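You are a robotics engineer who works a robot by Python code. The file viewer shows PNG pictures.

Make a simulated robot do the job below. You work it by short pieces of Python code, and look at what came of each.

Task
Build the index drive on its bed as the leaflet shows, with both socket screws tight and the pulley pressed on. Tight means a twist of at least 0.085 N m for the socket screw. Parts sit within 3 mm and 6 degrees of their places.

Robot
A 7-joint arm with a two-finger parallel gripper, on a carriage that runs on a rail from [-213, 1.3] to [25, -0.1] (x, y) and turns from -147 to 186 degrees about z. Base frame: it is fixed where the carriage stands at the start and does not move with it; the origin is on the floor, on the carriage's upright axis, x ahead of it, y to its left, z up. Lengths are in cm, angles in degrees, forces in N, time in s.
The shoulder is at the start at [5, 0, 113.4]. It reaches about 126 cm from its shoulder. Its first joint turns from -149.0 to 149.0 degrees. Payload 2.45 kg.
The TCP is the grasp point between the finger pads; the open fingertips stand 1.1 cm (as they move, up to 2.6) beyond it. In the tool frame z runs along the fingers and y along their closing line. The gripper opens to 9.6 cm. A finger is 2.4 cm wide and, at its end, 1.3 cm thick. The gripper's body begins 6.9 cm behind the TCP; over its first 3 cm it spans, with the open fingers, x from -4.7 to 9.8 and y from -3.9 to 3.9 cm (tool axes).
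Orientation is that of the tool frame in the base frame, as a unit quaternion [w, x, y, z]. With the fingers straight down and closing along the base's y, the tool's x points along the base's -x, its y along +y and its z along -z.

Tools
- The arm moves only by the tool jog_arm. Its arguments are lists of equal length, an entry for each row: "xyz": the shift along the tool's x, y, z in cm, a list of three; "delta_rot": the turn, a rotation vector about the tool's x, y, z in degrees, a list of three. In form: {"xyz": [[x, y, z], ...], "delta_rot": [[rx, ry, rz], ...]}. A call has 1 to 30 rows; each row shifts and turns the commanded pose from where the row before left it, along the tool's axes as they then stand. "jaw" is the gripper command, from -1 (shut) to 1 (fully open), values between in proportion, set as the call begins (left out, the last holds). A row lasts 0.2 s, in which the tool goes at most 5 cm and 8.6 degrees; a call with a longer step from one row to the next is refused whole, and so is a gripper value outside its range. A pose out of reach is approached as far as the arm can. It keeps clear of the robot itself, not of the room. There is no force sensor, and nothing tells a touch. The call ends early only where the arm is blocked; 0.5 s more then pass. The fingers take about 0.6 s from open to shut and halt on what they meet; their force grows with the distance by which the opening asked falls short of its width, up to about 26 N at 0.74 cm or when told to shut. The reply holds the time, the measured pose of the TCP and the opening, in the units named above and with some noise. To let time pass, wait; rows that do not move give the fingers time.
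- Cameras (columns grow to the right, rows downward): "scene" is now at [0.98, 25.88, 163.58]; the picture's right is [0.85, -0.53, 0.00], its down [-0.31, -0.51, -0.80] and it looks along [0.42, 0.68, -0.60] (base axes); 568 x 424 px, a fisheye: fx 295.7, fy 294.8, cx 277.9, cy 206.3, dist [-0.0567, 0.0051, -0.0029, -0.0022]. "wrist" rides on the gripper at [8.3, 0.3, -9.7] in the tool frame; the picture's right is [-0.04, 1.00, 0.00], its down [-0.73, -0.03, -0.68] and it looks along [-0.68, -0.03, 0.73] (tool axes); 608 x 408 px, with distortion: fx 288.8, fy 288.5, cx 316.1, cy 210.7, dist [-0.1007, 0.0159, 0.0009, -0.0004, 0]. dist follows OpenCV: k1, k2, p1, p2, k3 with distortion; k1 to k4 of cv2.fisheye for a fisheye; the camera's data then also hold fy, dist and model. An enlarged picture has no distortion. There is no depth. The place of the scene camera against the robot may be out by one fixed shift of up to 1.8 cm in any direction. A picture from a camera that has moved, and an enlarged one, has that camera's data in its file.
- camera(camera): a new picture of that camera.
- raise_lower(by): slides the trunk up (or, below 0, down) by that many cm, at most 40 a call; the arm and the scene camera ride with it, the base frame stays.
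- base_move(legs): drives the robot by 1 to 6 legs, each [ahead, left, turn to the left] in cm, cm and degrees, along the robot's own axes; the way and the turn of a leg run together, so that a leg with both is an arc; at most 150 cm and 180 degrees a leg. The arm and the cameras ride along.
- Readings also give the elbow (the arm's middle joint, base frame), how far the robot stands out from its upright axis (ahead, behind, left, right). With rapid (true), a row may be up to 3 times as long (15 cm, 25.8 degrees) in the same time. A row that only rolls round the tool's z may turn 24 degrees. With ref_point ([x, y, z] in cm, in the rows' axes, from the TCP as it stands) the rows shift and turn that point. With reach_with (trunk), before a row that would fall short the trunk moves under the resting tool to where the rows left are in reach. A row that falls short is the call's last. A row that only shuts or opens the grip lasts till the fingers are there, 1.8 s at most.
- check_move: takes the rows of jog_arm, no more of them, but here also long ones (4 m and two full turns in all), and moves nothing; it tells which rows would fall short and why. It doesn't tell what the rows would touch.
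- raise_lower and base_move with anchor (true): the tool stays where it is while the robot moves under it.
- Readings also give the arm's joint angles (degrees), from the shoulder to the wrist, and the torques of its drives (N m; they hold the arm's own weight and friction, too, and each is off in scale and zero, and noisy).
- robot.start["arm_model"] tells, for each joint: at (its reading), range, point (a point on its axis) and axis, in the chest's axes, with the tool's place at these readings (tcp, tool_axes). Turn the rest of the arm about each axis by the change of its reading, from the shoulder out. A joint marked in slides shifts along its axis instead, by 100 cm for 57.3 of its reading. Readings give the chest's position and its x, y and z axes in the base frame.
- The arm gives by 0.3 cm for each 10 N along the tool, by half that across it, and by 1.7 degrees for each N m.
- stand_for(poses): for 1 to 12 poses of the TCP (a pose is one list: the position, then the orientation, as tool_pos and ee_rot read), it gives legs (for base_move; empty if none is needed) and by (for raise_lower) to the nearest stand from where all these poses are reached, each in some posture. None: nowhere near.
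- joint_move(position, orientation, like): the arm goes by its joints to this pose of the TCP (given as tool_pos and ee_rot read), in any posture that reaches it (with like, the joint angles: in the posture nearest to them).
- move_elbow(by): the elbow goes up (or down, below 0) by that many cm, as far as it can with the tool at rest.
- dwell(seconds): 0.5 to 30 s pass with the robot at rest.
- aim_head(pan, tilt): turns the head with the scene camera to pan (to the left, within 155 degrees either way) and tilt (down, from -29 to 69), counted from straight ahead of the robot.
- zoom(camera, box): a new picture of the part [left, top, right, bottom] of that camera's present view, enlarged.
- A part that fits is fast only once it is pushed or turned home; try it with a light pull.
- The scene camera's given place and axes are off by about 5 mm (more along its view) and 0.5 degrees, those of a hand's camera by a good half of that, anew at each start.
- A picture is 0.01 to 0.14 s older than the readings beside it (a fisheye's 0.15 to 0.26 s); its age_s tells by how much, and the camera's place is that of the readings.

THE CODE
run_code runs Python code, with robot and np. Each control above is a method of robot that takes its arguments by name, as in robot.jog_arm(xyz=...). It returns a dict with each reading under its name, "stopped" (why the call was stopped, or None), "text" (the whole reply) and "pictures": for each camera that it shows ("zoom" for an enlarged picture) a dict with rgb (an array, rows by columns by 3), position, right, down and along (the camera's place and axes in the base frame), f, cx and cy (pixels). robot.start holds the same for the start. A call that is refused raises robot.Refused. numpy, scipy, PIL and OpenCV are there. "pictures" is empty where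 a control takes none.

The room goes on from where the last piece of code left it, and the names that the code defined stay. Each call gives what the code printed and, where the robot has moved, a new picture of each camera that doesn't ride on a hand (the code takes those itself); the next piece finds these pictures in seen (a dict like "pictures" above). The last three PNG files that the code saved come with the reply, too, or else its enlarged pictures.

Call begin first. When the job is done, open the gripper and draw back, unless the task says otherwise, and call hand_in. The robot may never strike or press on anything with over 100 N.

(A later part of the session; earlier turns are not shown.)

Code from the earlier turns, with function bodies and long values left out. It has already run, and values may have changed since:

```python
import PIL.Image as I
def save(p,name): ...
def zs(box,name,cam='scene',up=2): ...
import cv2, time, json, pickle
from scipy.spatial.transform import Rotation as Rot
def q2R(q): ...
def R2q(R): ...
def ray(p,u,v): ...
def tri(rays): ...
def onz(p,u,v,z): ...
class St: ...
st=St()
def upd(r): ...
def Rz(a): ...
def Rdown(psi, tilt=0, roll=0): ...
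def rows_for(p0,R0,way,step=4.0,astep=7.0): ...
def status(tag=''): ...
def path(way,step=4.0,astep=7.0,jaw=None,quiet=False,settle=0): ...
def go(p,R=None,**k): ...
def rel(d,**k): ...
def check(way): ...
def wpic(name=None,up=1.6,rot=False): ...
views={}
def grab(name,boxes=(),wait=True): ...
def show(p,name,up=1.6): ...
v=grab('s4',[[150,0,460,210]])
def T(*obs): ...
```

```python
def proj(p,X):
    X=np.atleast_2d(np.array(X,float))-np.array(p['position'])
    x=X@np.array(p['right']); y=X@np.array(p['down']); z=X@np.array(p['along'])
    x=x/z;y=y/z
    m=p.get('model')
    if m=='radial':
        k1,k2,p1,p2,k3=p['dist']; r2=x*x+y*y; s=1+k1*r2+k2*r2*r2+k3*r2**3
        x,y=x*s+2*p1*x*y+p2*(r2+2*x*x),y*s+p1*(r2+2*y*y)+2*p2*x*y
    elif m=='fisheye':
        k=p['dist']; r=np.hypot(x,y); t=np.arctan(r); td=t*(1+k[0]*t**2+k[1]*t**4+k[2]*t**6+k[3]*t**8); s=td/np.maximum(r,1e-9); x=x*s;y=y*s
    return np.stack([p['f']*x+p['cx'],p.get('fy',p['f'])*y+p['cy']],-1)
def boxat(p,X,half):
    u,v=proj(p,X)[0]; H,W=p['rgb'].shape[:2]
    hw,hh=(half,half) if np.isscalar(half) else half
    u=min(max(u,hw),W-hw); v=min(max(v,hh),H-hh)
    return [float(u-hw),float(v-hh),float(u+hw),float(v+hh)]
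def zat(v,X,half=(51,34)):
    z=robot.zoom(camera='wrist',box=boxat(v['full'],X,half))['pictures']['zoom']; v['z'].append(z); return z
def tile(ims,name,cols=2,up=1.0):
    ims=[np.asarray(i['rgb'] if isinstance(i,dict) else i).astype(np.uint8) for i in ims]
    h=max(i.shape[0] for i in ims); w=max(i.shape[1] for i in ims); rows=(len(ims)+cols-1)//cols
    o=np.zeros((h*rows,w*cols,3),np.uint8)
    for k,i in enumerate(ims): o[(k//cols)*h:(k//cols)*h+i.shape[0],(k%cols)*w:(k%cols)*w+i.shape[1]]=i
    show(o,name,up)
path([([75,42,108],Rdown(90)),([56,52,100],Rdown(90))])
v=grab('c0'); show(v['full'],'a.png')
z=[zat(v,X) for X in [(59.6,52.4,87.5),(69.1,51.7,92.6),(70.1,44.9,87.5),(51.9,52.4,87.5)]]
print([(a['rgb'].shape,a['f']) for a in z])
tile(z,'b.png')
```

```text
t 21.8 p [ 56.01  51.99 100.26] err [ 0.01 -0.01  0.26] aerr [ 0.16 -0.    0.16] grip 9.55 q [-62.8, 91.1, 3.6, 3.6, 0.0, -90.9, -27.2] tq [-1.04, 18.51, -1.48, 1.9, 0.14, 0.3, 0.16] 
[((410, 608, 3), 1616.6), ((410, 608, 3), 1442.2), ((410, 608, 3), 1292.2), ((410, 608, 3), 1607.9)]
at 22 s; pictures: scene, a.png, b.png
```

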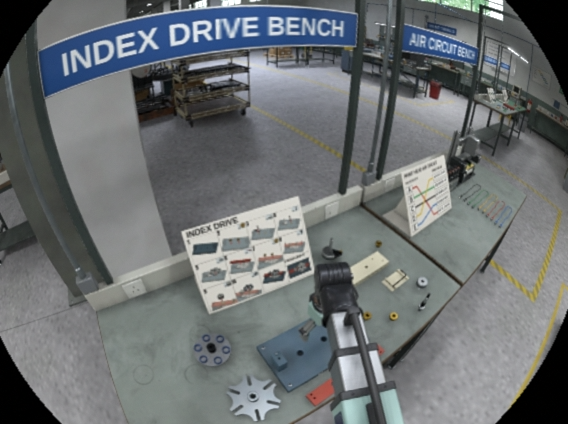

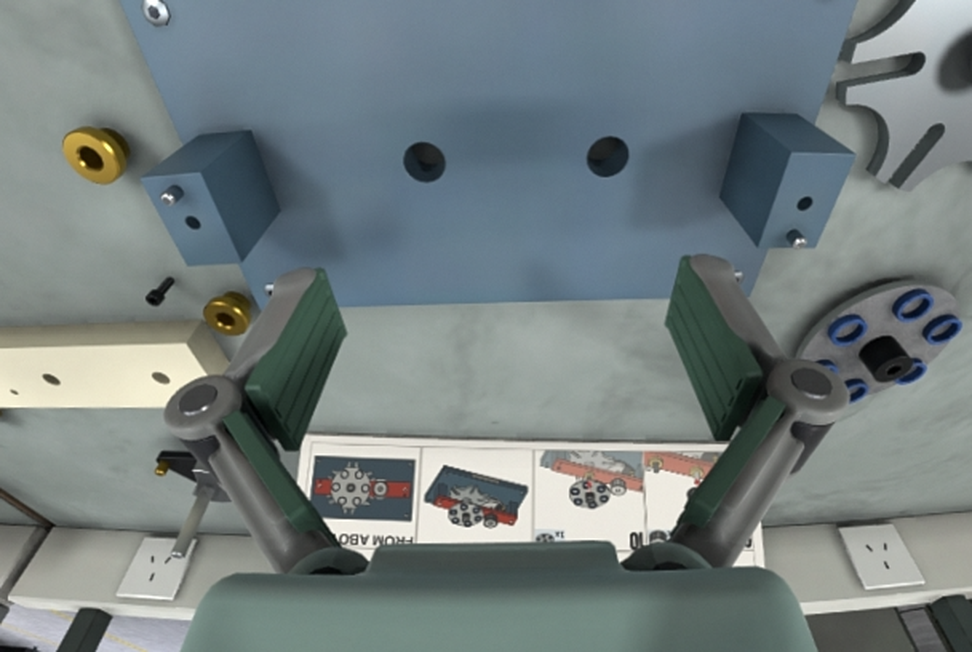

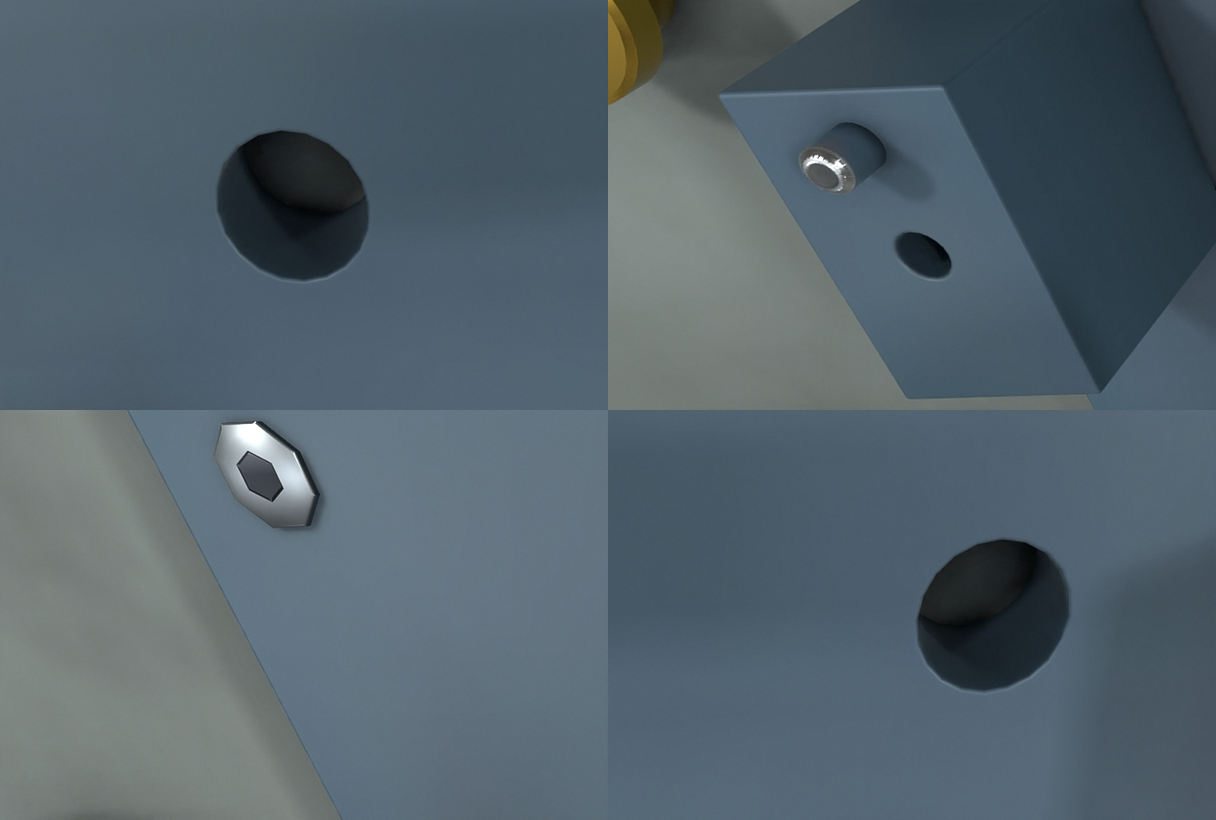

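```python
from scipy import ndimage as ndi
from scipy.optimize import least_squares
def sample(img,uv):
    uv=np.asarray(uv,np.float32); sh=uv.shape[:-1]
    a=uv.reshape(-1,2); n=len(a); pad=(-n)%1000
    a=np.vstack([a,np.zeros((pad,2),np.float32)]).reshape(-1,1000,2)
    o=cv2.remap(img,a[...,0],a[...,1],cv2.INTER_LINEAR,borderMode=cv2.BORDER_CONSTANT,borderValue=(np.nan,)*4)
    o=o.reshape(-1,*img.shape[2:])[:n]
    return o.reshape(*sh,*img.shape[2:])
def rectify(p,c,half,res=100,ax=None):
    hx,hy=(half,half) if np.isscalar(half) else half
    ex,ey=(np.array([1.,0,0]),np.array([0,1.,0])) if ax is None else ax
    xs=(np.arange(int(2*hx*res)+1)/res-hx); ys=(hy-np.arange(int(2*hy*res)+1)/res)
    X=np.array(c,float)+xs[None,:,None]*ex+ys[:,None,None]*ey
    uv=proj(p,X.reshape(-1,3)).reshape(len(ys),len(xs),2).astype(np.float32)
    return cv2.remap(np.asarray(p['rgb']).astype(np.uint8),uv[...,0],uv[...,1],cv2.INTER_CUBIC)
def chan(p,mode='gray'):
    a=np.asarray(p['rgb']).astype(np.float32)
    if mode=='gray': g=a.mean(2)
    elif mode=='log': g=50*np.log(a.mean(2)+10)
    elif mode=='yellow': g=100*((a[...,0]+a[...,1])/2-a[...,2])/(a.mean(2)+15)
    elif mode=='red': g=100*(a[...,0]-a[...,1])/(a.mean(2)+15)
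    elif mode=='blue': g=100*(a[...,2]-a[...,0])/(a.mean(2)+15)
    return cv2.GaussianBlur(g,(0,0),1.0)
def fcircle(p,c0,r0,search=0.5,pol=1,mode='log',band=0.06,arc=None,fixr=False,ax=None,dr=0.0):
    """pol=+1: brighter outside. returns centre (on the plane), radius, rms, share of inliers"""
    ex,ey=(np.array([1.,0,0]),np.array([0,1.,0])) if ax is None else ax
    g=chan(p,mode); c=np.array(c0,float); r=r0
    th=np.radians(np.arange(0,360,4.) if arc is None else np.concatenate([np.arange(a,b,3.) for a,b in arc]))
    D=np.cos(th)[:,None]*ex+np.sin(th)[:,None]*ey
    px=np.linalg.norm(c-p['position'])/p['f']; h=max(1.2*px,0.008)
    def grad(X,D):
        a=sample(g,proj(p,(X+h*D).reshape(-1,3)).reshape(*X.shape[:-1],2)); b=sample(g,proj(p,(X-h*D).reshape(-1,3)).reshape(*X.shape[:-1],2))
        d=np.nan_to_num(a-b); return np.abs(d) if pol==0 else pol*d
    if search>0:
        s=np.arange(-search,search+1e-6,max(h*1.3,search/25)); G=(s[:,None,None]*ex+s[None,:,None]*ey).reshape(-1,3)
        best=-1e9
        for rr in (np.arange(r0-dr,r0+dr+1e-6,max(h*1.3,dr/5)) if dr>0 else [r0]):
            Dd=D[::2]; X=c+G[:,None,:]+rr*Dd[None]
            sc=np.clip(grad(X,Dd[None]),-10,10).mean(1); k=sc.argmax()
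            if sc[k]>best: best=sc[k]; cb=c+G[k]; r=rr
        c=cb
    for it,b in enumerate([band,band*0.7,band*0.5]):
        b=max(b,2.5*px); t=np.linspace(-b,b,41)
        X=c+(r+t)[None,:,None]*D[:,None,:]; d=grad(X,D[:,None,:])
        k=d.argmax(1); m=d.max(1); ok=(k>0)&(k<40)&(m>max(1.0,0.15*np.median(m)))
        if ok.sum()<8: return None
        E=c+(r+t[k])[:,None]*D; E=E[ok]; e2=np.stack([(E-c)@ex,(E-c)@ey],1)
        f=lambda q: np.hypot(e2[:,0]-q[0],e2[:,1]-q[1])-(r0 if fixr else q[2])
        s=least_squares(f,[0,0,r],loss='cauchy',f_scale=0.6*px); c=c+s.x[0]*ex+s.x[1]*ey; r=r0 if fixr else s.x[2]
        res=f(s.x)
    inl=np.abs(res)<1.5*px
    return dict(c=c,r=r,rms=float(np.sqrt(np.mean(res[inl]**2))) if inl.any() else 9,inl=float(inl.sum()/len(th)),E=E,con=float(np.median(m)))
def drawc(img,p,c,r,col=(255,0,0),ax=None,n=48,dots=True):
    ex,ey=(np.array([1.,0,0]),np.array([0,1.,0])) if ax is None else ax
    th=np.linspace(0,2*np.pi,n,endpoint=False); uv=proj(p,np.array(c)+r*(np.cos(th)[:,None]*ex+np.sin(th)[:,None]*ey))
    for u,v_ in uv:
        if abs(u)<5000 and abs(v_)<5000: cv2.circle(img,(int(round(u*16)),int(round(v_*16))),14,col,-1,cv2.LINE_AA,4)
def drawl(img,p,pts,col=(255,0,0),closed=False):
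    uv=np.clip(proj(p,pts),-20000,20000); cv2.polylines(img,[np.round(uv*16).astype(np.int32)],closed,col,1,cv2.LINE_AA,4)
def img(p): return np.ascontiguousarray(np.asarray(p['rgb']).astype(np.uint8).copy())
def fmt(f): return 'None' if f is None else 'c %s r %.3f rms %.4f inl %.2f con %.1f'%(f['c'],f['r'],f['rms'],f['inl'],f['con'])
t0=time.time()
out=[]
for zz,c,r in [(z[0],(59.6,52.4,87.5),0.92),(z[1],(69.1,52.4,92.6),0.27),(z[2],(70.1,44.9,87.6),0.22),(z[3],(51.0,52.4,87.5),0.92)]:
    f=fcircle(zz,c,r,dr=0.1); print(fmt(f)); im=img(zz); drawc(im,zz,f['c'],f['r']); out.append(im)
print(time.time()-t0)
F=views['c0']['full']; F1=views['s1']['full']
def Z(n,u,v,z): return onz(views[n]['full'],(u+.5)/1.6-.5,(v+.5)/1.6-.5,z)
print('T1',T(('s1',680,252),('c0',805,204)))
print('B',Z('s1',695,129,87.6),Z('s1',659,292,87.6))
print('bridge',[Z('s1',u,v,86.4) for u,v in [(270,34),(278,57),(410,37),(543,22),(657,14),(655,39)]])
tile(out,'a.png')
```

```text
c [59.826 52.34  87.5  ] r 1.047 rms 0.0050 inl 0.99 con 21.7
c [69.452 52.283 92.6  ] r 0.329 rms 0.0030 inl 1.00 con 30.1
c [70.538 44.673 87.6  ] r 0.256 rms 0.0107 inl 1.00 con 43.7
c [50.693 52.396 87.5  ] r 1.047 rms 0.0054 inl 1.00 con 23.9
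0.6335616111755371
T1 (array([43.07 , 52.479, 92.598]), array([0.05, 0.05]))
B [41.94  45.037 87.6  ] [42.01  60.121 87.6  ]
bridge [array([71.697, 37.707, 86.4  ]), array([71.599, 39.194, 86.4  ]), array([62.106, 38.64 , 86.4  ]), array([53.145, 38.115, 86.4  ]), array([45.581, 37.715, 86.4  ]), array([45.5  , 39.241, 86.4  ])]
at 22 s; pictures: a.png
```

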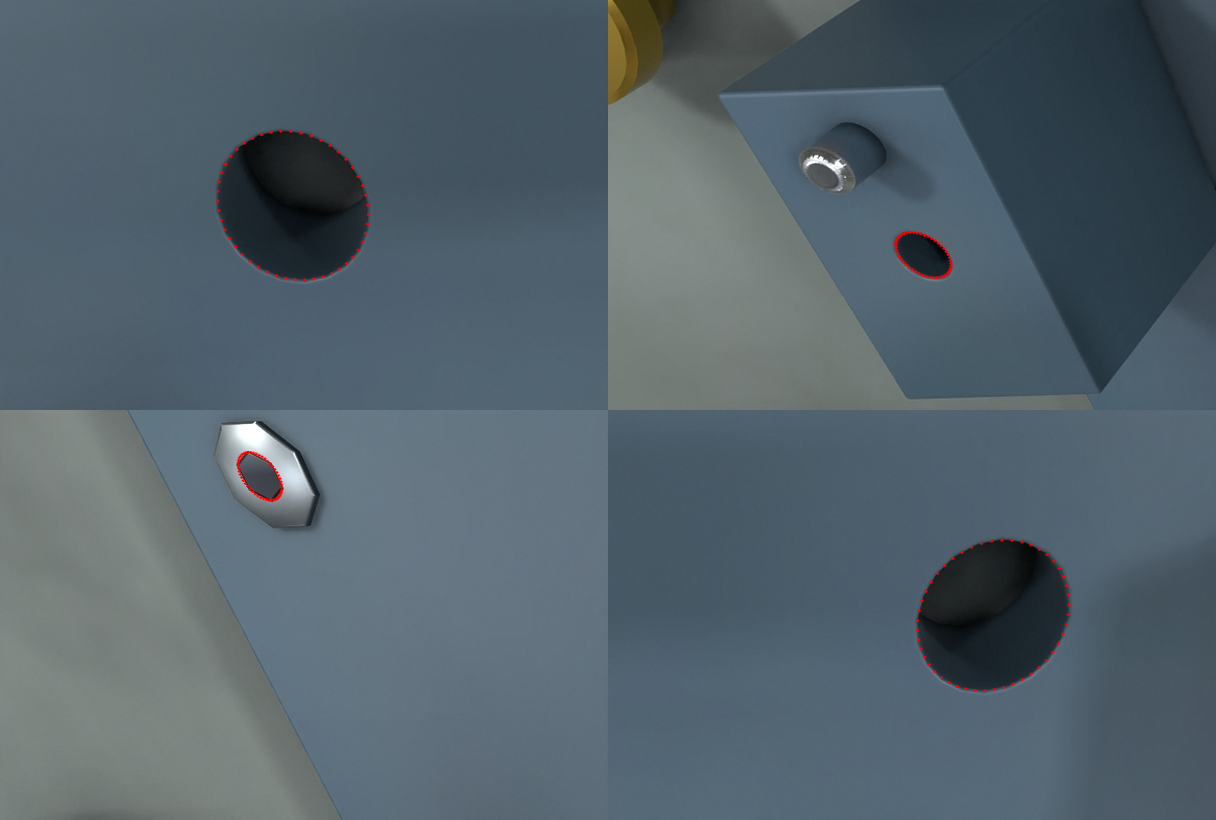

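```python
LM=dict(H1=((50.7,52.4,87.5),1.04),H2=((59.7,52.4,87.5),1.04),T1=((43.07,52.48,92.6),0.32),T2=((69.25,52.4,92.6),0.32),
 B1=((41.94,45.0,87.6),0.25),B2=((70.3,44.8,87.6),0.25),B3=((42.0,60.1,87.6),0.25),B4=((70.2,60.0,87.6),0.25),
 G1=((53.14,38.1,86.4),1.15),G2=((62.1,38.64,86.4),1.15),G3=((71.6,39.2,86.4),0.33),G4=((45.58,37.7,86.4),0.33))
def shoot_lm(v,LM,names=None):
    v.setdefault('lm',{})
    for k,(c,r) in LM.items():
        if names is not None and k not in names: continue
        X=np.array(c)-v['full']['position']
        if X@v['full']['along']<0.55*np.linalg.norm(X): continue
        u,w=proj(v['full'],c)[0]
        if 12<u<596 and 12<w<335:
            v['lm'][k]=zat(v,c)
poses=[((56,52,100),90,0,0),((56,47,106),90,-25,0),((56,50,104),90,15,0),((52,50,103),45,0,0),((52,53,103),0,0,0),((54,56,104),-45,0,0),((56,56,104),-90,0,0),((56,54,106),-90,-20,0),
       ((56,54,104),0,-25,0),((56,50,104),90,-10,20),((56,50,104),90,-10,-20),((60,50,103),135,0,0),((60,53,103),180,0,0),((57,55,104),215,0,0),((58,52,106),180,-25,0),((56,48,112),90,-15,0)]
t0=time.time()
for i,(p,psi,tl,rl) in enumerate(poses):
    print(i,check([(p,Rdown(psi,tl,rl))]) if i<1 else '',end=' ')
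    if i in (8,): go((56,54,106),Rdown(-45,-20),quiet=True)
    if i in (15,): go((57,50,109),Rdown(135,-20),quiet=True)
    go(p,Rdown(psi,tl,rl))
    v=grab('k%d'%i); shoot_lm(v,LM)
    if i==7: break
print(time.time()-t0)
tile([views['k%d'%i]['full'] for i in range(8)],'a.png',cols=3,up=0.7)
```

```text
0 every row is in reach  t 22.6 p [ 55.98  52.02 100.26] err [-0.02  0.02  0.26] aerr [0.16 0.16 0.16] grip 9.55 q [-62.8, 91.1, 3.6, 3.6, 0.2, -90.9, -27.3] tq [-1.65, 18.63, -0.71, 1.9, 0.07, 0.16, 0.22] 
1   t 24.5 p [ 56.01  47.22 105.71] err [ 0.01  0.22 -0.29] aerr [ 1.76 -0.2   0.21] grip 9.55 q [-64.5, 94.6, 4.6, 4.6, -11.0, -115.2, -28.4] tq [-1.61, 19.2, 0.77, 3.78, -0.29, -0.41, 0.23] 
2   t 26.7 p [ 55.95  50.26 103.69] err [-0.05  0.26 -0.31] aerr [ 1.99 -0.27  0.21] grip 9.55 q [-58.8, 94.2, 1.6, 1.6, 8.7, -79.7, -31.8] tq [-1.12, 17.27, 1.34, 3.65, 0.39, 0.6, 0.18] 
3   t 29.1 p [ 51.92  50.22 102.8 ] err [-0.08  0.22 -0.2 ] aerr [ 1.77 -0.38  0.03] grip 9.55 q [-65.6, 93.9, 2.5, 2.5, 0.3, -92.1, 20.7] tq [-1.68, 19.08, 0.61, 3.18, 0.13, 0.16, 0.25] 
4   t 31.6 p [ 51.88  53.26 102.84] err [-0.12  0.26 -0.16] aerr [ 1.95 -0.23  0.23] grip 9.55 q [-66.8, 93.8, 3.3, 3.3, 0.5, -92.0, 66.7] tq [-1.27, 19.18, 1.02, 3.31, 0.12, 0.4, 0.25] 
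5   t 34.1 p [ 54.02  56.19 103.95] err [ 0.02  0.19 -0.05] aerr [ 2.02 -0.22  0.18] grip 9.55 q [-66.1, 94.6, 4.3, 4.3, 0.7, -92.7, 111.0] tq [-1.52, 20.34, 1.14, 3.83, -0.03, 0.3, 0.22] 
6   t 36.4 p [ 55.89  56.35 103.82] err [-0.11  0.35 -0.18] aerr [1.78 0.16 0.32] grip 9.55 q [-64.4, 94.5, 4.6, 4.6, 0.9, -92.8, 154.3] tq [-0.76, 20.34, 1.13, 3.72, 0.22, 0.31, 0.3] 
7   t 38.0 p [ 55.94  54.24 105.98] err [-0.06  0.24 -0.02] aerr [ 1.86 -0.54  0.23] grip 9.55 q [-60.1, 95.7, 2.2, 2.2, 10.7, -76.7, 149.1] tq [-0.62, 17.3, 1.7, 4.02, 0.5, 0.76, 0.1] 
110.25845527648926
at 39 s; pictures: scene, a.png
```

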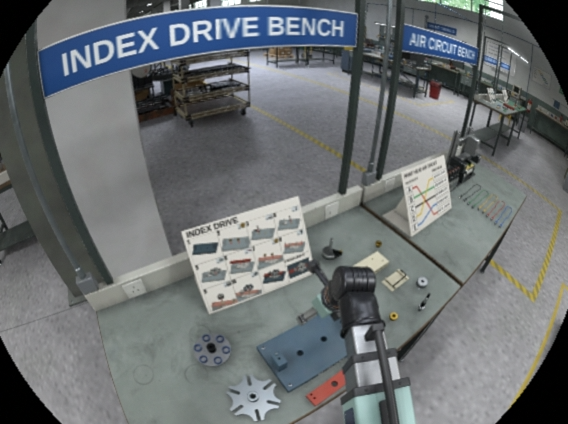

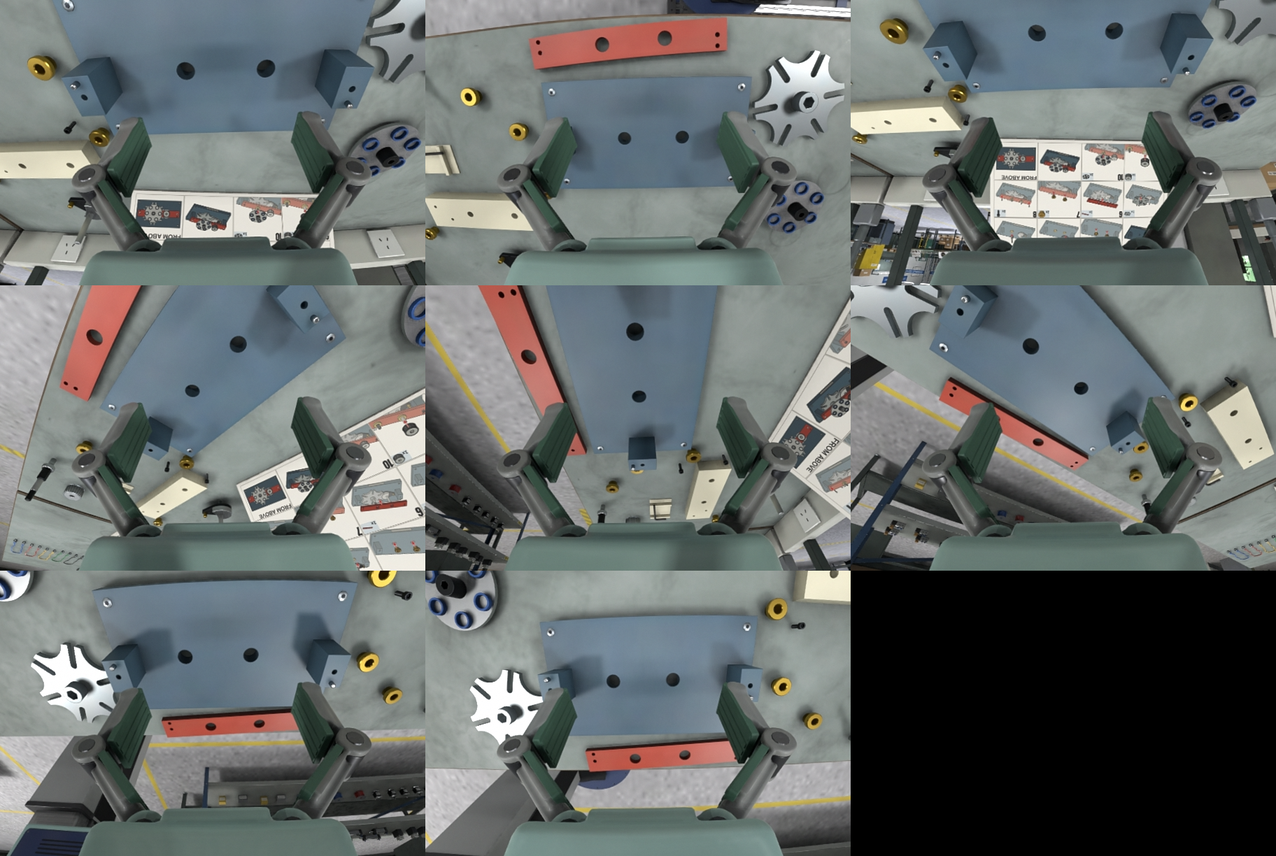

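```python
def resync(ps=None):
    st.cp=st.p.copy(); st.cR=st.R.copy()
st.cR=Rot.from_rotvec(np.radians([1.88,-0.24,0.2])).as_matrix()@st.cR; st.cp=st.cp+np.array([-0.06,0.25,-0.1])
poses[8]=((56,54,104),0,-20,0); poses[14]=((58,52,106),180,-20,0); poses[15]=((56,48,110),90,-10,0)
for i,(p,psi,tl,rl) in enumerate(poses):
    if i<8: continue
    if i in (8,): go((56,54,106),Rdown(-45,-20),quiet=True)
    if i in (15,): go((57,50,107),Rdown(135,-10),quiet=True)
    c=check([(p,Rdown(psi,tl,rl))])
    if 'every row' not in c: print(i,c); continue
    print(i,end=' ');go(p,Rdown(psi,tl,rl))
    v=grab('k%d'%i); shoot_lm(v,LM)
tile([views['k%d'%i]['full'] for i in range(8,16) if 'k%d'%i in views],'a.png',cols=3,up=0.7)
```

```text
8  t 42.3 p [ 55.9   53.95 103.87] err [-0.1  -0.05 -0.13] aerr [ 0.09  0.28 -0.13] grip 9.55 q [-57.6, 93.2, 5.2, 5.2, 17.6, -103.6, 60.4] tq [-1.5, 20.03, 0.67, 3.06, 0.45, 0.0, 0.18] 
9  t 45.9 p [ 55.93  49.98 103.95] err [-0.07 -0.02 -0.05] aerr [-0.07  0.1  -0.13] grip 9.55 q [-57.4, 93.0, 5.1, 5.1, 12.6, -111.8, -27.8] tq [-1.64, 19.97, 0.62, 3.48, 0.24, -0.18, 0.22] 
10  t 48.1 p [ 55.94  50.03 103.97] err [-0.06  0.03 -0.03] aerr [-0.02  0.19 -0.22] grip 9.55 q [-70.1, 93.4, 3.2, 3.2, -22.0, -95.4, -23.1] tq [-2.14, 18.18, 0.96, 3.11, -0.52, 0.25, 0.25] 
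11  t 50.5 p [ 59.96  49.99 102.88] err [-0.04 -0.01 -0.12] aerr [ 0.09  0.21 -0.03] grip 9.55 q [-58.4, 93.8, 3.7, 3.7, 0.2, -93.9, -76.4] tq [-1.56, 18.73, 1.08, 3.0, 0.24, 0.1, 0.25] 
12  t 52.9 p [ 59.83  53.04 102.86] err [-0.17  0.04 -0.14] aerr [-0.23  0.23 -0.  ] grip 9.55 q [-59.9, 93.6, 4.5, 4.5, -0.1, -93.9, -119.9] tq [-1.49, 20.29, 1.08, 2.72, 0.02, 0.17, 0.16] 
13  t 55.0 p [ 56.91  55.03 103.87] err [-0.09  0.03 -0.13] aerr [-0.25  0.04  0.02] grip 9.55 q [-63.3, 94.5, 4.6, 4.6, 0.0, -94.7, -151.8] tq [-1.53, 20.72, 0.71, 3.83, 0.25, 0.25, 0.28] 
14  t 57.3 p [ 57.93  51.79 105.92] err [-0.07 -0.21 -0.08] aerr [-0.02  0.08  0.11] grip 9.55 q [-67.6, 95.7, 3.0, 3.0, -18.4, -88.0, -112.9] tq [-0.93, 17.85, 1.98, 4.11, -0.38, 0.45, 0.21] 
15  t 61.6 p [ 55.91  48.02 109.92] err [-0.09  0.02 -0.08] aerr [-0.06 -0.01 -0.08] grip 9.55 q [-62.7, 100.2, 3.8, 3.8, -4.8, -109.2, -28.4] tq [-0.98, 18.89, 5.74, 7.43, 0.12, -0.14, 0.27]
at 62 s; pictures: scene, a.png
```

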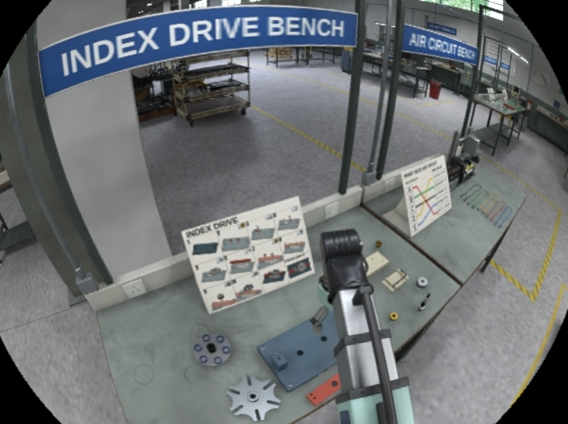

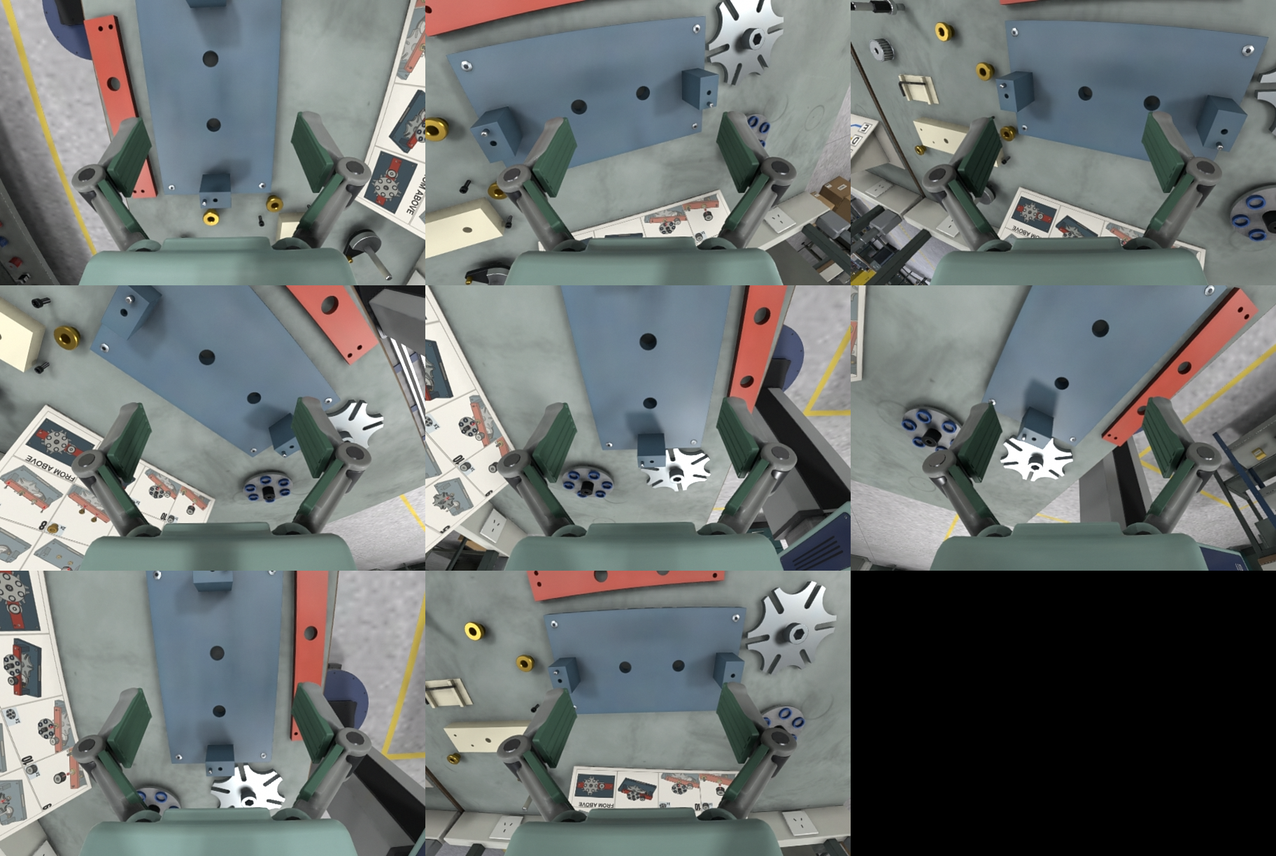

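```python
def camR(p):
    M=np.stack([p['right'],p['down'],p['along']],1).astype(float); U,_,Vt=np.linalg.svd(M); return U@Vt
def nrm(p,X):
    d=np.array(X)-p['position']; d=np.array([d@p['right'],d@p['down'],d@p['along']]); return d[:2]/d[2]
K=[views['k%d'%i] for i in range(16)]
t0=time.time()
for v in K:
    v['obs']={}; s=''
    for k,zp in v['lm'].items():
        c,r=LM[k]; f=fcircle(zp,c,r,search=0.9,dr=0.1*r)
        good=f is not None and f['inl']>0.8 and abs(f['r']/r-1)<0.15 and f['con']>8
        if good: v['obs'][k]=(nrm(zp,f['c']),f)
        s+=' %s%s'%(k,'(%.2f)'%f['r'] if good else '-X')
    print(v['name'],s)
print(time.time()-t0)
# nominal hand-eye from readings
E=np.array([v['R'].T@(v['full']['position']-v['p']) for v in K]); print(E.mean(0),E.std(0))
Rs=Rot.from_matrix([v['R'].T@camR(v['full']) for v in K]); RX0=Rs.mean().as_matrix(); tX0=E.mean(0)
print(RX0, np.degrees((Rs*Rs.mean().inv()).as_rotvec()).std(0))
```

```text
k0  H1(1.05) H2(1.05) T1(0.33) T2(0.33) B3-X B4-X
k1  H1(1.05) H2(1.05) T1-X T2-X B1(0.25) B2(0.25) B3(0.24) B4(0.24) G1(1.04) G2(1.04) G3(0.34) G4(0.34)
k2  H1(1.04) H2(1.04) T1(0.33) T2(0.33) B3(0.25) B4(0.24)
k3  H1(1.04) H2(1.04) T1(0.33) T2(0.33) B2(0.26) B3(0.24) B4(0.24) G2(1.03) G3(0.34)
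k4  H1(1.04) H2(1.04) T2(0.32) B2(0.25) B4(0.25) G1(1.03) G2-X G3(0.33) G4(0.34)
k5  H1(1.04) H2(1.04) T1(0.33) T2(0.32) B1(0.24) B2(0.26) B4-X G1-X G2(1.03) G3(0.33) G4(0.33)
k6  H1(1.05) H2(1.05) T1(0.33) T2(0.33) B1-X B2-X B3(0.25) B4(0.25) G1(1.03) G2(1.03) G3-X G4(0.33)
k7  H1(1.05) H2(1.05) T1-X T2(0.33) B1-X B2-X B3(0.25) B4(0.25) G1(1.03) G2(1.03) G3-X G4(0.33)
k8  H1(1.05) H2(1.05) T2(0.33) B2(0.25) B4(0.25) G1(1.03) G2-X G3(0.34) G4(0.34)
k9  H1(1.04) H2(1.04) T1(0.33) T2(0.33) B1(0.25) B2(0.25) B3(0.25) B4-X G3-X
k10  H1(1.04) H2(1.04) T1(0.33) T2(0.33) B1(0.25) B2(0.25) B3-X B4(0.24)
k11  H1(1.04) H2(1.04) T1(0.32) T2(0.33) B1(0.25) B3(0.24) B4(0.24) G1(1.03) G4(0.34)
k12  H1(1.04) H2(1.05) T1(0.33) B1(0.26) B3(0.24) G1(1.03) G2(1.03) G4-X
k13  H1(1.04) H2(1.04) T1(0.33) B1(0.25) B3-X G1-X G2(1.02) G3(0.34) G4(0.33)
k14  H1(1.04) H2(1.05) T1(0.33) B1(0.26) B3(0.25) G1-X G2(1.03) G4-X
k15  H1(1.04) H2(1.05) T1(0.33) T2(0.33) B1(0.25) B2(0.25) B3-X B4-X G3(0.34)
34.149778842926025
[ 8.322  0.357 -9.795] [0.088 0.097 0.07 ]
[[-0.04  -0.734 -0.678]
 [ 0.999 -0.029 -0.028]
 [ 0.001 -0.678  0.735]] [0.114 0.077 0.083]
at 62 s; pictures: none, as the robot has not moved
```

```python
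names=list(LM)
def expR(w): return Rot.from_rotvec(w).as_matrix()
def logR(R): return Rot.from_matrix(R).as_rotvec()
def unpack(x):
    tX=tX0+x[:3]; RX=expR(x[3:6])@RX0
    L={k:np.array(LM[k][0])+x[6+3*i:9+3*i] for i,k in enumerate(names)}
    o=6+3*len(names); P=[(v['p']+x[o+6*i:o+6*i+3],expR(x[o+6*i+3:o+6*i+6])@v['R']) for i,v in enumerate(K)]
    return tX,RX,L,P
def resid(x,split=False):
    tX,RX,L,P=unpack(x); a=[];b=[]
    for v,(p,R) in zip(K,P):
        Rc=R@RX; pc=p+R@tX
        for k,(n,f) in v['obs'].items():
            d=Rc.T@(L[k]-pc); a+=list((d[:2]/d[2]-n)*1500/0.7)
        b+=list((p-v['p'])/0.06)+list(np.degrees(logR(R@v['R'].T))/0.12)
        b+=list((p+R@tX0-v['full']['position'])/0.06)+list(np.degrees(logR(R@RX0@camR(v['full']).T))/0.12)
    b+=[(L['H1'][2]-L['H2'][2])/0.003,(L['T1'][2]-L['T2'][2])/0.003,(L['B1'][2]-L['B3'][2])/0.003,(L['B2'][2]-L['B4'][2])/0.003]
    return (np.array(a),np.array(b)) if split else np.array(a+b)
s=least_squares(resid,np.zeros(6+3*len(names)+6*len(K)),loss='soft_l1',f_scale=2)
tX,RX,L,P=unpack(s.x); a,b=resid(s.x,True)
print('px rms',np.sqrt(np.mean(a**2))*0.7,np.abs(a).max()*0.7)
print('tX',tX,'dt',s.x[:3],'drot',np.degrees(s.x[3:6]))
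C=np.linalg.inv(s.jac.T@s.jac); print('sd',np.sqrt(np.diag(C))[:3],np.degrees(np.sqrt(np.diag(C))[3:6]))
for k in names: print(k,L[k])
d=lambda a,b:np.linalg.norm(L[a]-L[b])
print(d('H1','H2'),d('T1','T2'),d('G1','G2'),d('G3','G4'),d('B1','B2'),d('B1','B3'),d('B2','B4'))
for v,(p,R) in zip(K,P):
    print(v['name'],'read',p-v['p'],np.degrees(logR(R@v['R'].T)).round(2),'cam',p+R@tX0-v['full']['position'],'cmd',p-v['cp'],np.degrees(logR(R@v['cR'].T)).round(2))
```

```text
px rms 0.14801188444681243 0.48906093465214684
tX [ 8.056  0.422 -9.508] dt [-0.266  0.065  0.287] drot [-0.037  0.01  -0.001]
sd [0.066 0.028 0.083] [0.032 0.031 0.122]
H1 [50.786 52.657 87.454]
H2 [59.782 52.609 87.454]
T1 [43.286 52.698 92.454]
T2 [69.285 52.56  92.454]
B1 [42.249 45.209 87.688]
B2 [70.24  45.053 87.689]
B3 [42.329 60.208 87.688]
B4 [70.321 60.055 87.689]
G1 [53.287 38.269 86.257]
G2 [62.275 38.738 86.261]
G3 [71.761 39.227 86.266]
G4 [45.795 37.88  86.259]
8.99629455851258 25.99919018166388 8.99977742046225 26.00044600638652 27.99185619914191 14.99936929448931 15.001412062861016
k0 read [-0.086 -0.062 -0.106] [ 0.04 -0.02 -0.02] cam [ 0.081  0.111 -0.1  ] cmd [-0.096 -0.052  0.154] [0.2  0.14 0.14]
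k1 read [-0.078 -0.02  -0.027] [ 0.06  0.05 -0.03] cam [-0.008  0.045 -0.068] cmd [-0.088  0.18  -0.337] [ 1.82 -0.16  0.18]
k2 read [-0.073  0.039  0.094] [ 0.04 -0.03 -0.07] cam [ 0.106 -0.081 -0.002] cmd [-0.123  0.299 -0.216] [ 2.04 -0.15  0.24]
k3 read [-0.006  0.108 -0.017] [-0.01 -0.02 -0.05] cam [-0.021  0.047  0.04 ] cmd [-0.086  0.338 -0.217] [ 1.87 -0.36  0.12]
k4 read [-0.021  0.022  0.031] [-0.01 -0.1   0.02] cam [0.049 0.007 0.033] cmd [-0.121  0.292 -0.129] [ 2.05 -0.33  0.36]
k5 read [-0.141 -0.01  -0.067] [-0.01 -0.01  0.03] cam [-0.038  0.075  0.085] cmd [-0.111  0.18  -0.117] [ 2.01 -0.22  0.26]
k6 read [-0.067 -0.063  0.075] [ 0.12 -0.05 -0.04] cam [ 0.059 -0.028 -0.071] cmd [-0.187  0.287 -0.105] [1.9  0.11 0.29]
k7 read [-0.075 -0.056 -0.053] [-0.04  0.07  0.03] cam [0.034 0.051 0.006] cmd [-0.115  0.174 -0.083] [ 1.82 -0.47  0.26]
k8 read [ 0.027 -0.006  0.082] [-0.04 -0.01 -0.02] cam [ 0.045 -0.007  0.004] cmd [-0.063 -0.036 -0.048] [ 0.05  0.27 -0.16]
k9 read [ 0.001 -0.048 -0.005] [ 0.01 -0.13  0.16] cam [ 0.008  0.02  -0.034] cmd [-0.079 -0.018 -0.075] [-0.19  0.21 -0.22]
k10 read [ 0.035 -0.039 -0.005] [-0.    0.04 -0.02] cam [ 0.032 -0.008  0.031] cmd [-0.055 -0.009 -0.045] [-0.02  0.23 -0.24]
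k11 read [-0.021 -0.011  0.012] [-0.08  0.03  0.  ] cam [ 0.013 -0.027  0.022] cmd [-0.051 -0.021 -0.118] [ 0.01  0.24 -0.18]
k12 read [ 0.038 -0.063  0.03 ] [-0.15 -0.1  -0.13] cam [ 0.021  0.026 -0.002] cmd [-0.122 -0.033 -0.11 ] [-0.26  0.13 -0.13]
k13 read [-0.069 -0.055  0.008] [-0.02 -0.03  0.1 ] cam [0.077 0.031 0.109] cmd [-0.159 -0.035 -0.122] [-0.19  0.15  0.02]
k14 read [0.018 0.107 0.038] [ 0.03 -0.02 -0.02] cam [-0.    -0.005 -0.026] cmd [-0.062 -0.073 -0.042] [0.01 0.05 0.09]
k15 read [ 0.053 -0.036 -0.056] [ 0.01 -0.    0.11] cam [-0.038 -0.007 -0.06 ] cmd [-0.037 -0.026 -0.146] [-0.12  0.07  0.02]
at 62 s; pictures: none, as the robot has not moved
```

```python
def resid2(x):
    tX,RX,L,P=unpack(x); d=lambda a,b:np.linalg.norm(L[a]-L[b])
    return np.concatenate([resid(x),[(d('T1','T2')-26)/0.002,(d('G3','G4')-26)/0.002]])
s=least_squares(resid2,s.x,loss='soft_l1',f_scale=2)
tX,RX,L,P=unpack(s.x); C=np.linalg.inv(s.jac.T@s.jac); print(tX,'sd',np.sqrt(np.diag(C))[:3],np.degrees(np.sqrt(np.diag(C))[3:6]))
LM={k:(L[k].copy(),dict(H=1.045,T=0.327,B=0.25)[k[0]] if k[0]!='G' else (1.033 if k in('G1','G2') else 0.335)) for k in names}
for k in LM: print(k,LM[k])
def setpose(v,p,R):
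    v['tp']=np.array(p,float); v['tR']=R.copy(); Rc=R@RX; pc=p+R@tX
    for q in [v['full']]+v['z']:
        q.setdefault('raw',(q['position'].copy(),camR(q)))
        q['position']=pc.copy(); q['right']=Rc[:,0].copy(); q['down']=Rc[:,1].copy(); q['along']=Rc[:,2].copy()
def readpose(v):
    pc,Rc=v['full'].get('raw',(v['full']['position'],camR(v['full'])))
    R=Rot.from_matrix([v['R'],Rc@RX0.T]).mean().as_matrix()
    return (v['p']+pc-R@tX0)/2,R
for v,(p,R) in zip(K,P): setpose(v,p,R)
for n in ['s1','s2','s3','s4','c0']: setpose(views[n],*readpose(views[n]))
_grab=grab
def grab(name,boxes=(),wait=True):
    v=_grab(name,boxes,wait); setpose(v,*readpose(v)); return v
def zbox(v,b):
    z=robot.zoom(camera='wrist',box=[float(x) for x in b])['pictures']['zoom']; v['z'].append(z); setpose(v,v['tp'],v['tR']); return z
def zat(v,X,half=(51,34)): return zbox(v,boxat(v['full'],X,half))
# resync of the commanded pose
ee=np.mean([v['tp']-v['cp'] for v in K[8:]],0); aa=np.mean([logR(v['tR']@v['cR'].T) for v in K[8:]],0); print(ee,np.degrees(aa))
st.cp=st.cp+ee; st.cR=expR(aa)@st.cR
pickle.dump(dict(tX=tX,RX=RX,LM=LM,tX0=tX0,RX0=RX0),open('calib.pkl','wb'))
print(check([((56,66,110),Rdown(90,25))]))
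go((56,66,110),Rdown(90,25))
v=grab('leaf'); show(np.rot90(v['full']['rgb'],2),'a.png')
```

```text
[ 8.057  0.422 -9.508] sd [0.016 0.027 0.06 ] [0.032 0.029 0.122]
H1 (array([50.786, 52.657, 87.453]), 1.045)
H2 (array([59.782, 52.609, 87.454]), 1.045)
T1 (array([43.286, 52.698, 92.454]), 0.327)
T2 (array([69.286, 52.56 , 92.454]), 0.327)
B1 (array([42.248, 45.209, 87.688]), 0.25)
B2 (array([70.24 , 45.053, 87.689]), 0.25)
B3 (array([42.328, 60.208, 87.688]), 0.25)
B4 (array([70.322, 60.055, 87.689]), 0.25)
G1 (array([53.287, 38.268, 86.256]), 1.033)
G2 (array([62.275, 38.738, 86.261]), 1.033)
G3 (array([71.76 , 39.227, 86.267]), 0.335)
G4 (array([45.795, 37.88 , 86.26 ]), 0.335)
[-0.079 -0.031 -0.088] [-0.091  0.169 -0.099]
every row is in reach
 t 63.9 p [ 55.84  66.1  110.07] err [-0.16  0.1   0.07] aerr [-0.09 -0.1   0.06] grip 9.55 q [-64.9, 98.2, 5.1, 5.1, 10.6, -75.6, -25.7] tq [-1.5, 20.5, 3.98, 5.84, 0.37, 0.88, 0.24]
at 64 s; pictures: scene, a.png
```

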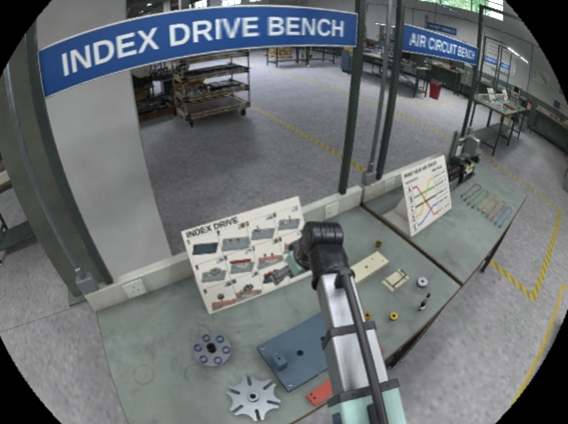

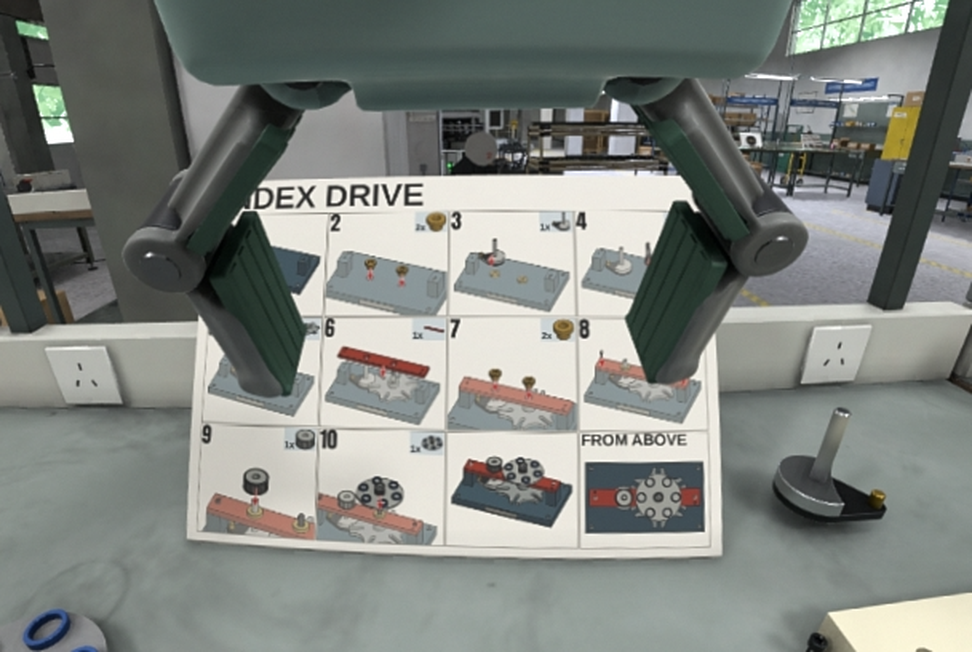

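```python
def zr(v,b):  # box given in the 180-degree-turned 1.6x picture
    l,t,r_,bt=[x/1.6 for x in b]; return np.rot90(zbox(v,[608-r_,408-bt,608-l,408-t])['rgb'],2)
tile([zr(v,[320,205,480,313]),zr(v,[440,312,600,420]),zr(v,[440,205,600,313]),zr(v,[310,318,470,426])],'a.png')
tile([zr(v,[570,440,720,541]),zr(v,[435,440,585,541]),zr(v,[190,425,360,540]),zr(v,[300,430,470,545])],'b.png')
show(zr(v,[745,400,925,540]),'c.png',1.3)
```

```text
at 64 s; pictures: a.png, b.png, c.png
```

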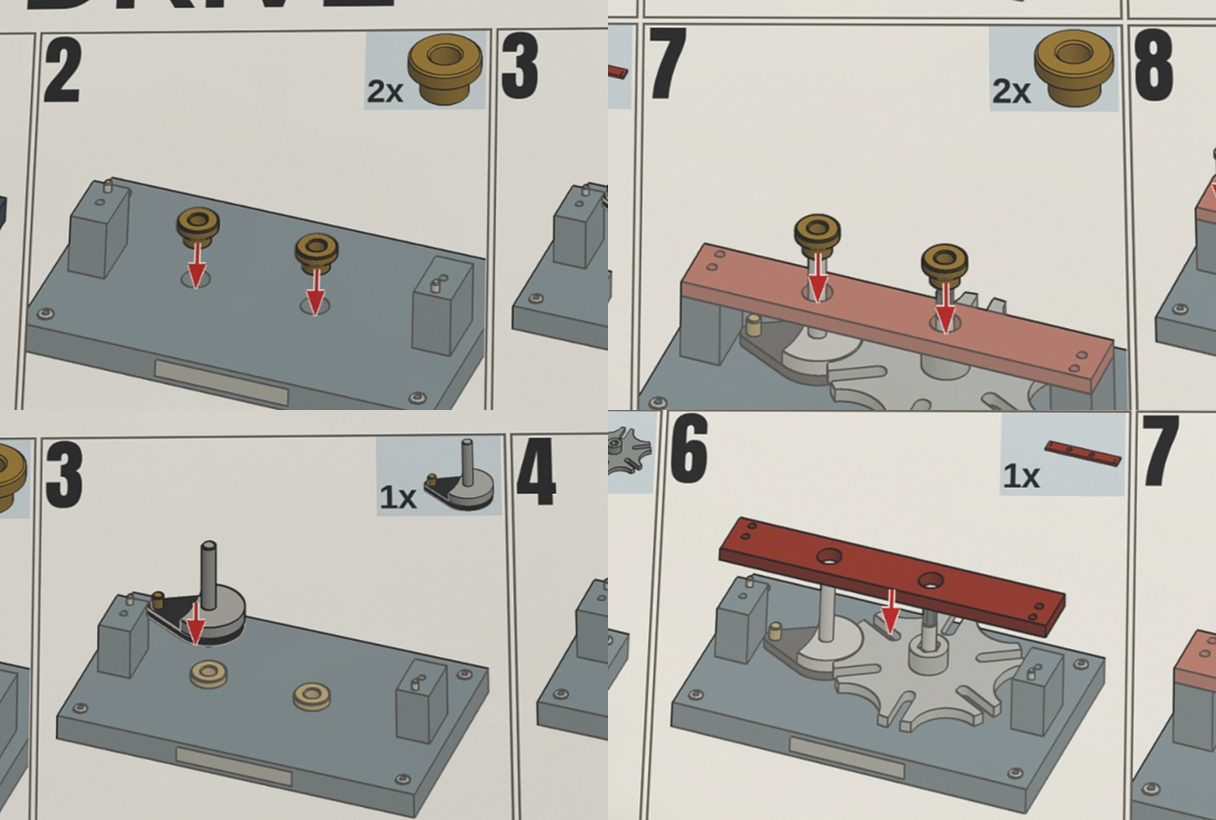

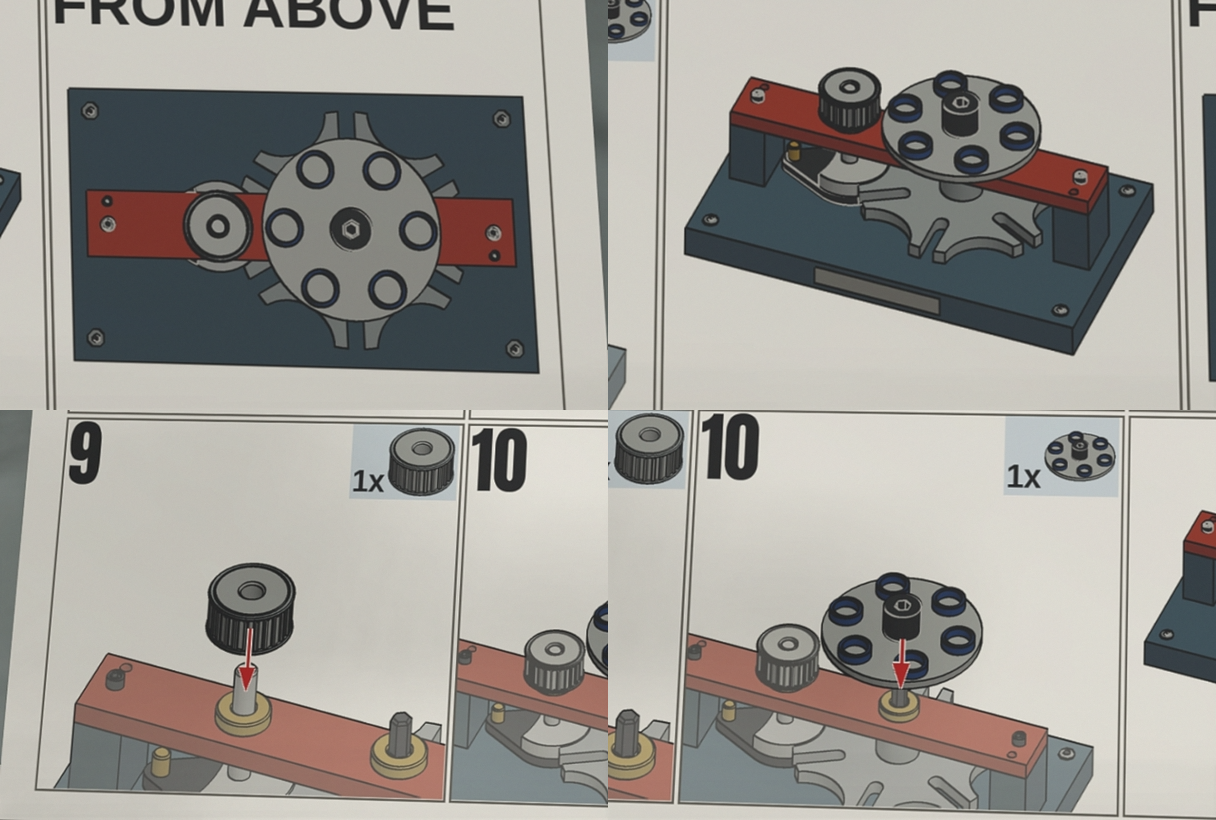

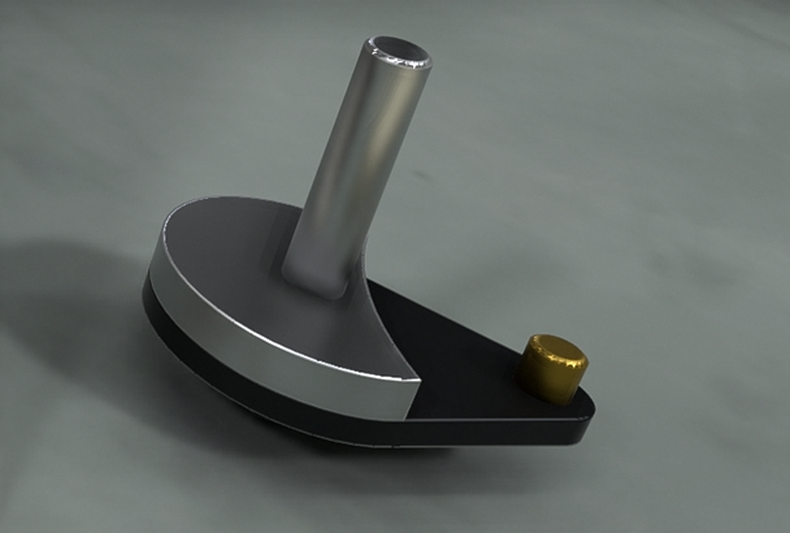

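```python
def jaw(j,n=1):
    r=upd(robot.jog_arm(xyz=[[0,0,0]]*n,delta_rot=[[0,0,0]]*n,jaw=float(j))); return r['grip_width']
def toolcam(p):
    q=dict(p); q['position']=tX.copy(); q['right']=RX[:,0].copy(); q['down']=RX[:,1].copy(); q['along']=RX[:,2].copy(); return q
go((56,48,101),Rdown(90))
FG={}
for j in [0.0,-0.3,-0.6,-0.8,-1]:
    w=jaw(j); v=grab('f%.1f'%j); zbox(v,[210,80,430,330]); FG[j]=v; print(j,w,st.last['grip_width'])
tile([FG[j]['z'][0] for j in FG],'a.png',cols=3,up=0.8)
print([(FG[j]['z'][0]['rgb'].shape) for j in FG])
r=robot.aim_head(pan=45,tilt=55); print(r['text'])
```

```text
t 66.1 p [ 55.94  48.05 101.09] err [-0.06  0.05  0.09] aerr [ 0.32 -0.    0.24] grip 9.55 q [-60.8, 92.1, 2.6, 2.6, 0.2, -91.9, -29.3] tq [-0.76, 17.32, 0.2, 3.58, -0.07, 0.0, 0.23] 
0.0 4.74 4.74
-0.3 3.36 3.36
-0.6 1.97 1.97
-0.8 0.91 0.91
-1 0.02 0.02
[(410, 608, 3), (410, 608, 3), (410, 608, 3), (410, 608, 3), (410, 608, 3)]
time: 73.7
tool_pos: [55.95, 48.06, 101.08]
ee_rot: [-0.001, 0.708, -0.706, -0.001]
grip_width: 0.02
joint angles: [-60.9, 92.1, 2.6, 2.6, 0.1, -92.0, -29.3]
joint torques: [-0.78, 18.37, 0.04, 2.82, 0.08, 0.33, 0.24]
elbow: [51.33, 38.94, 122.31]
trunk travel left (down, up): [-71.2, -0.2]
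robot x, y, heading: [24.23, -0.4, 0.3]
stands out: [36.9, 258.3, 53.2, 21.8]
chest position: [24.24, -0.24, 120.69]
chest axes: [[1.0, 0.0015, 0.0], [-0.0015, 1.0, 0.0], [0.0, 0.0, 1.0]]
head pan, tilt: [45.0, 55.0]
at 74 s; pictures: scene, a.png
```

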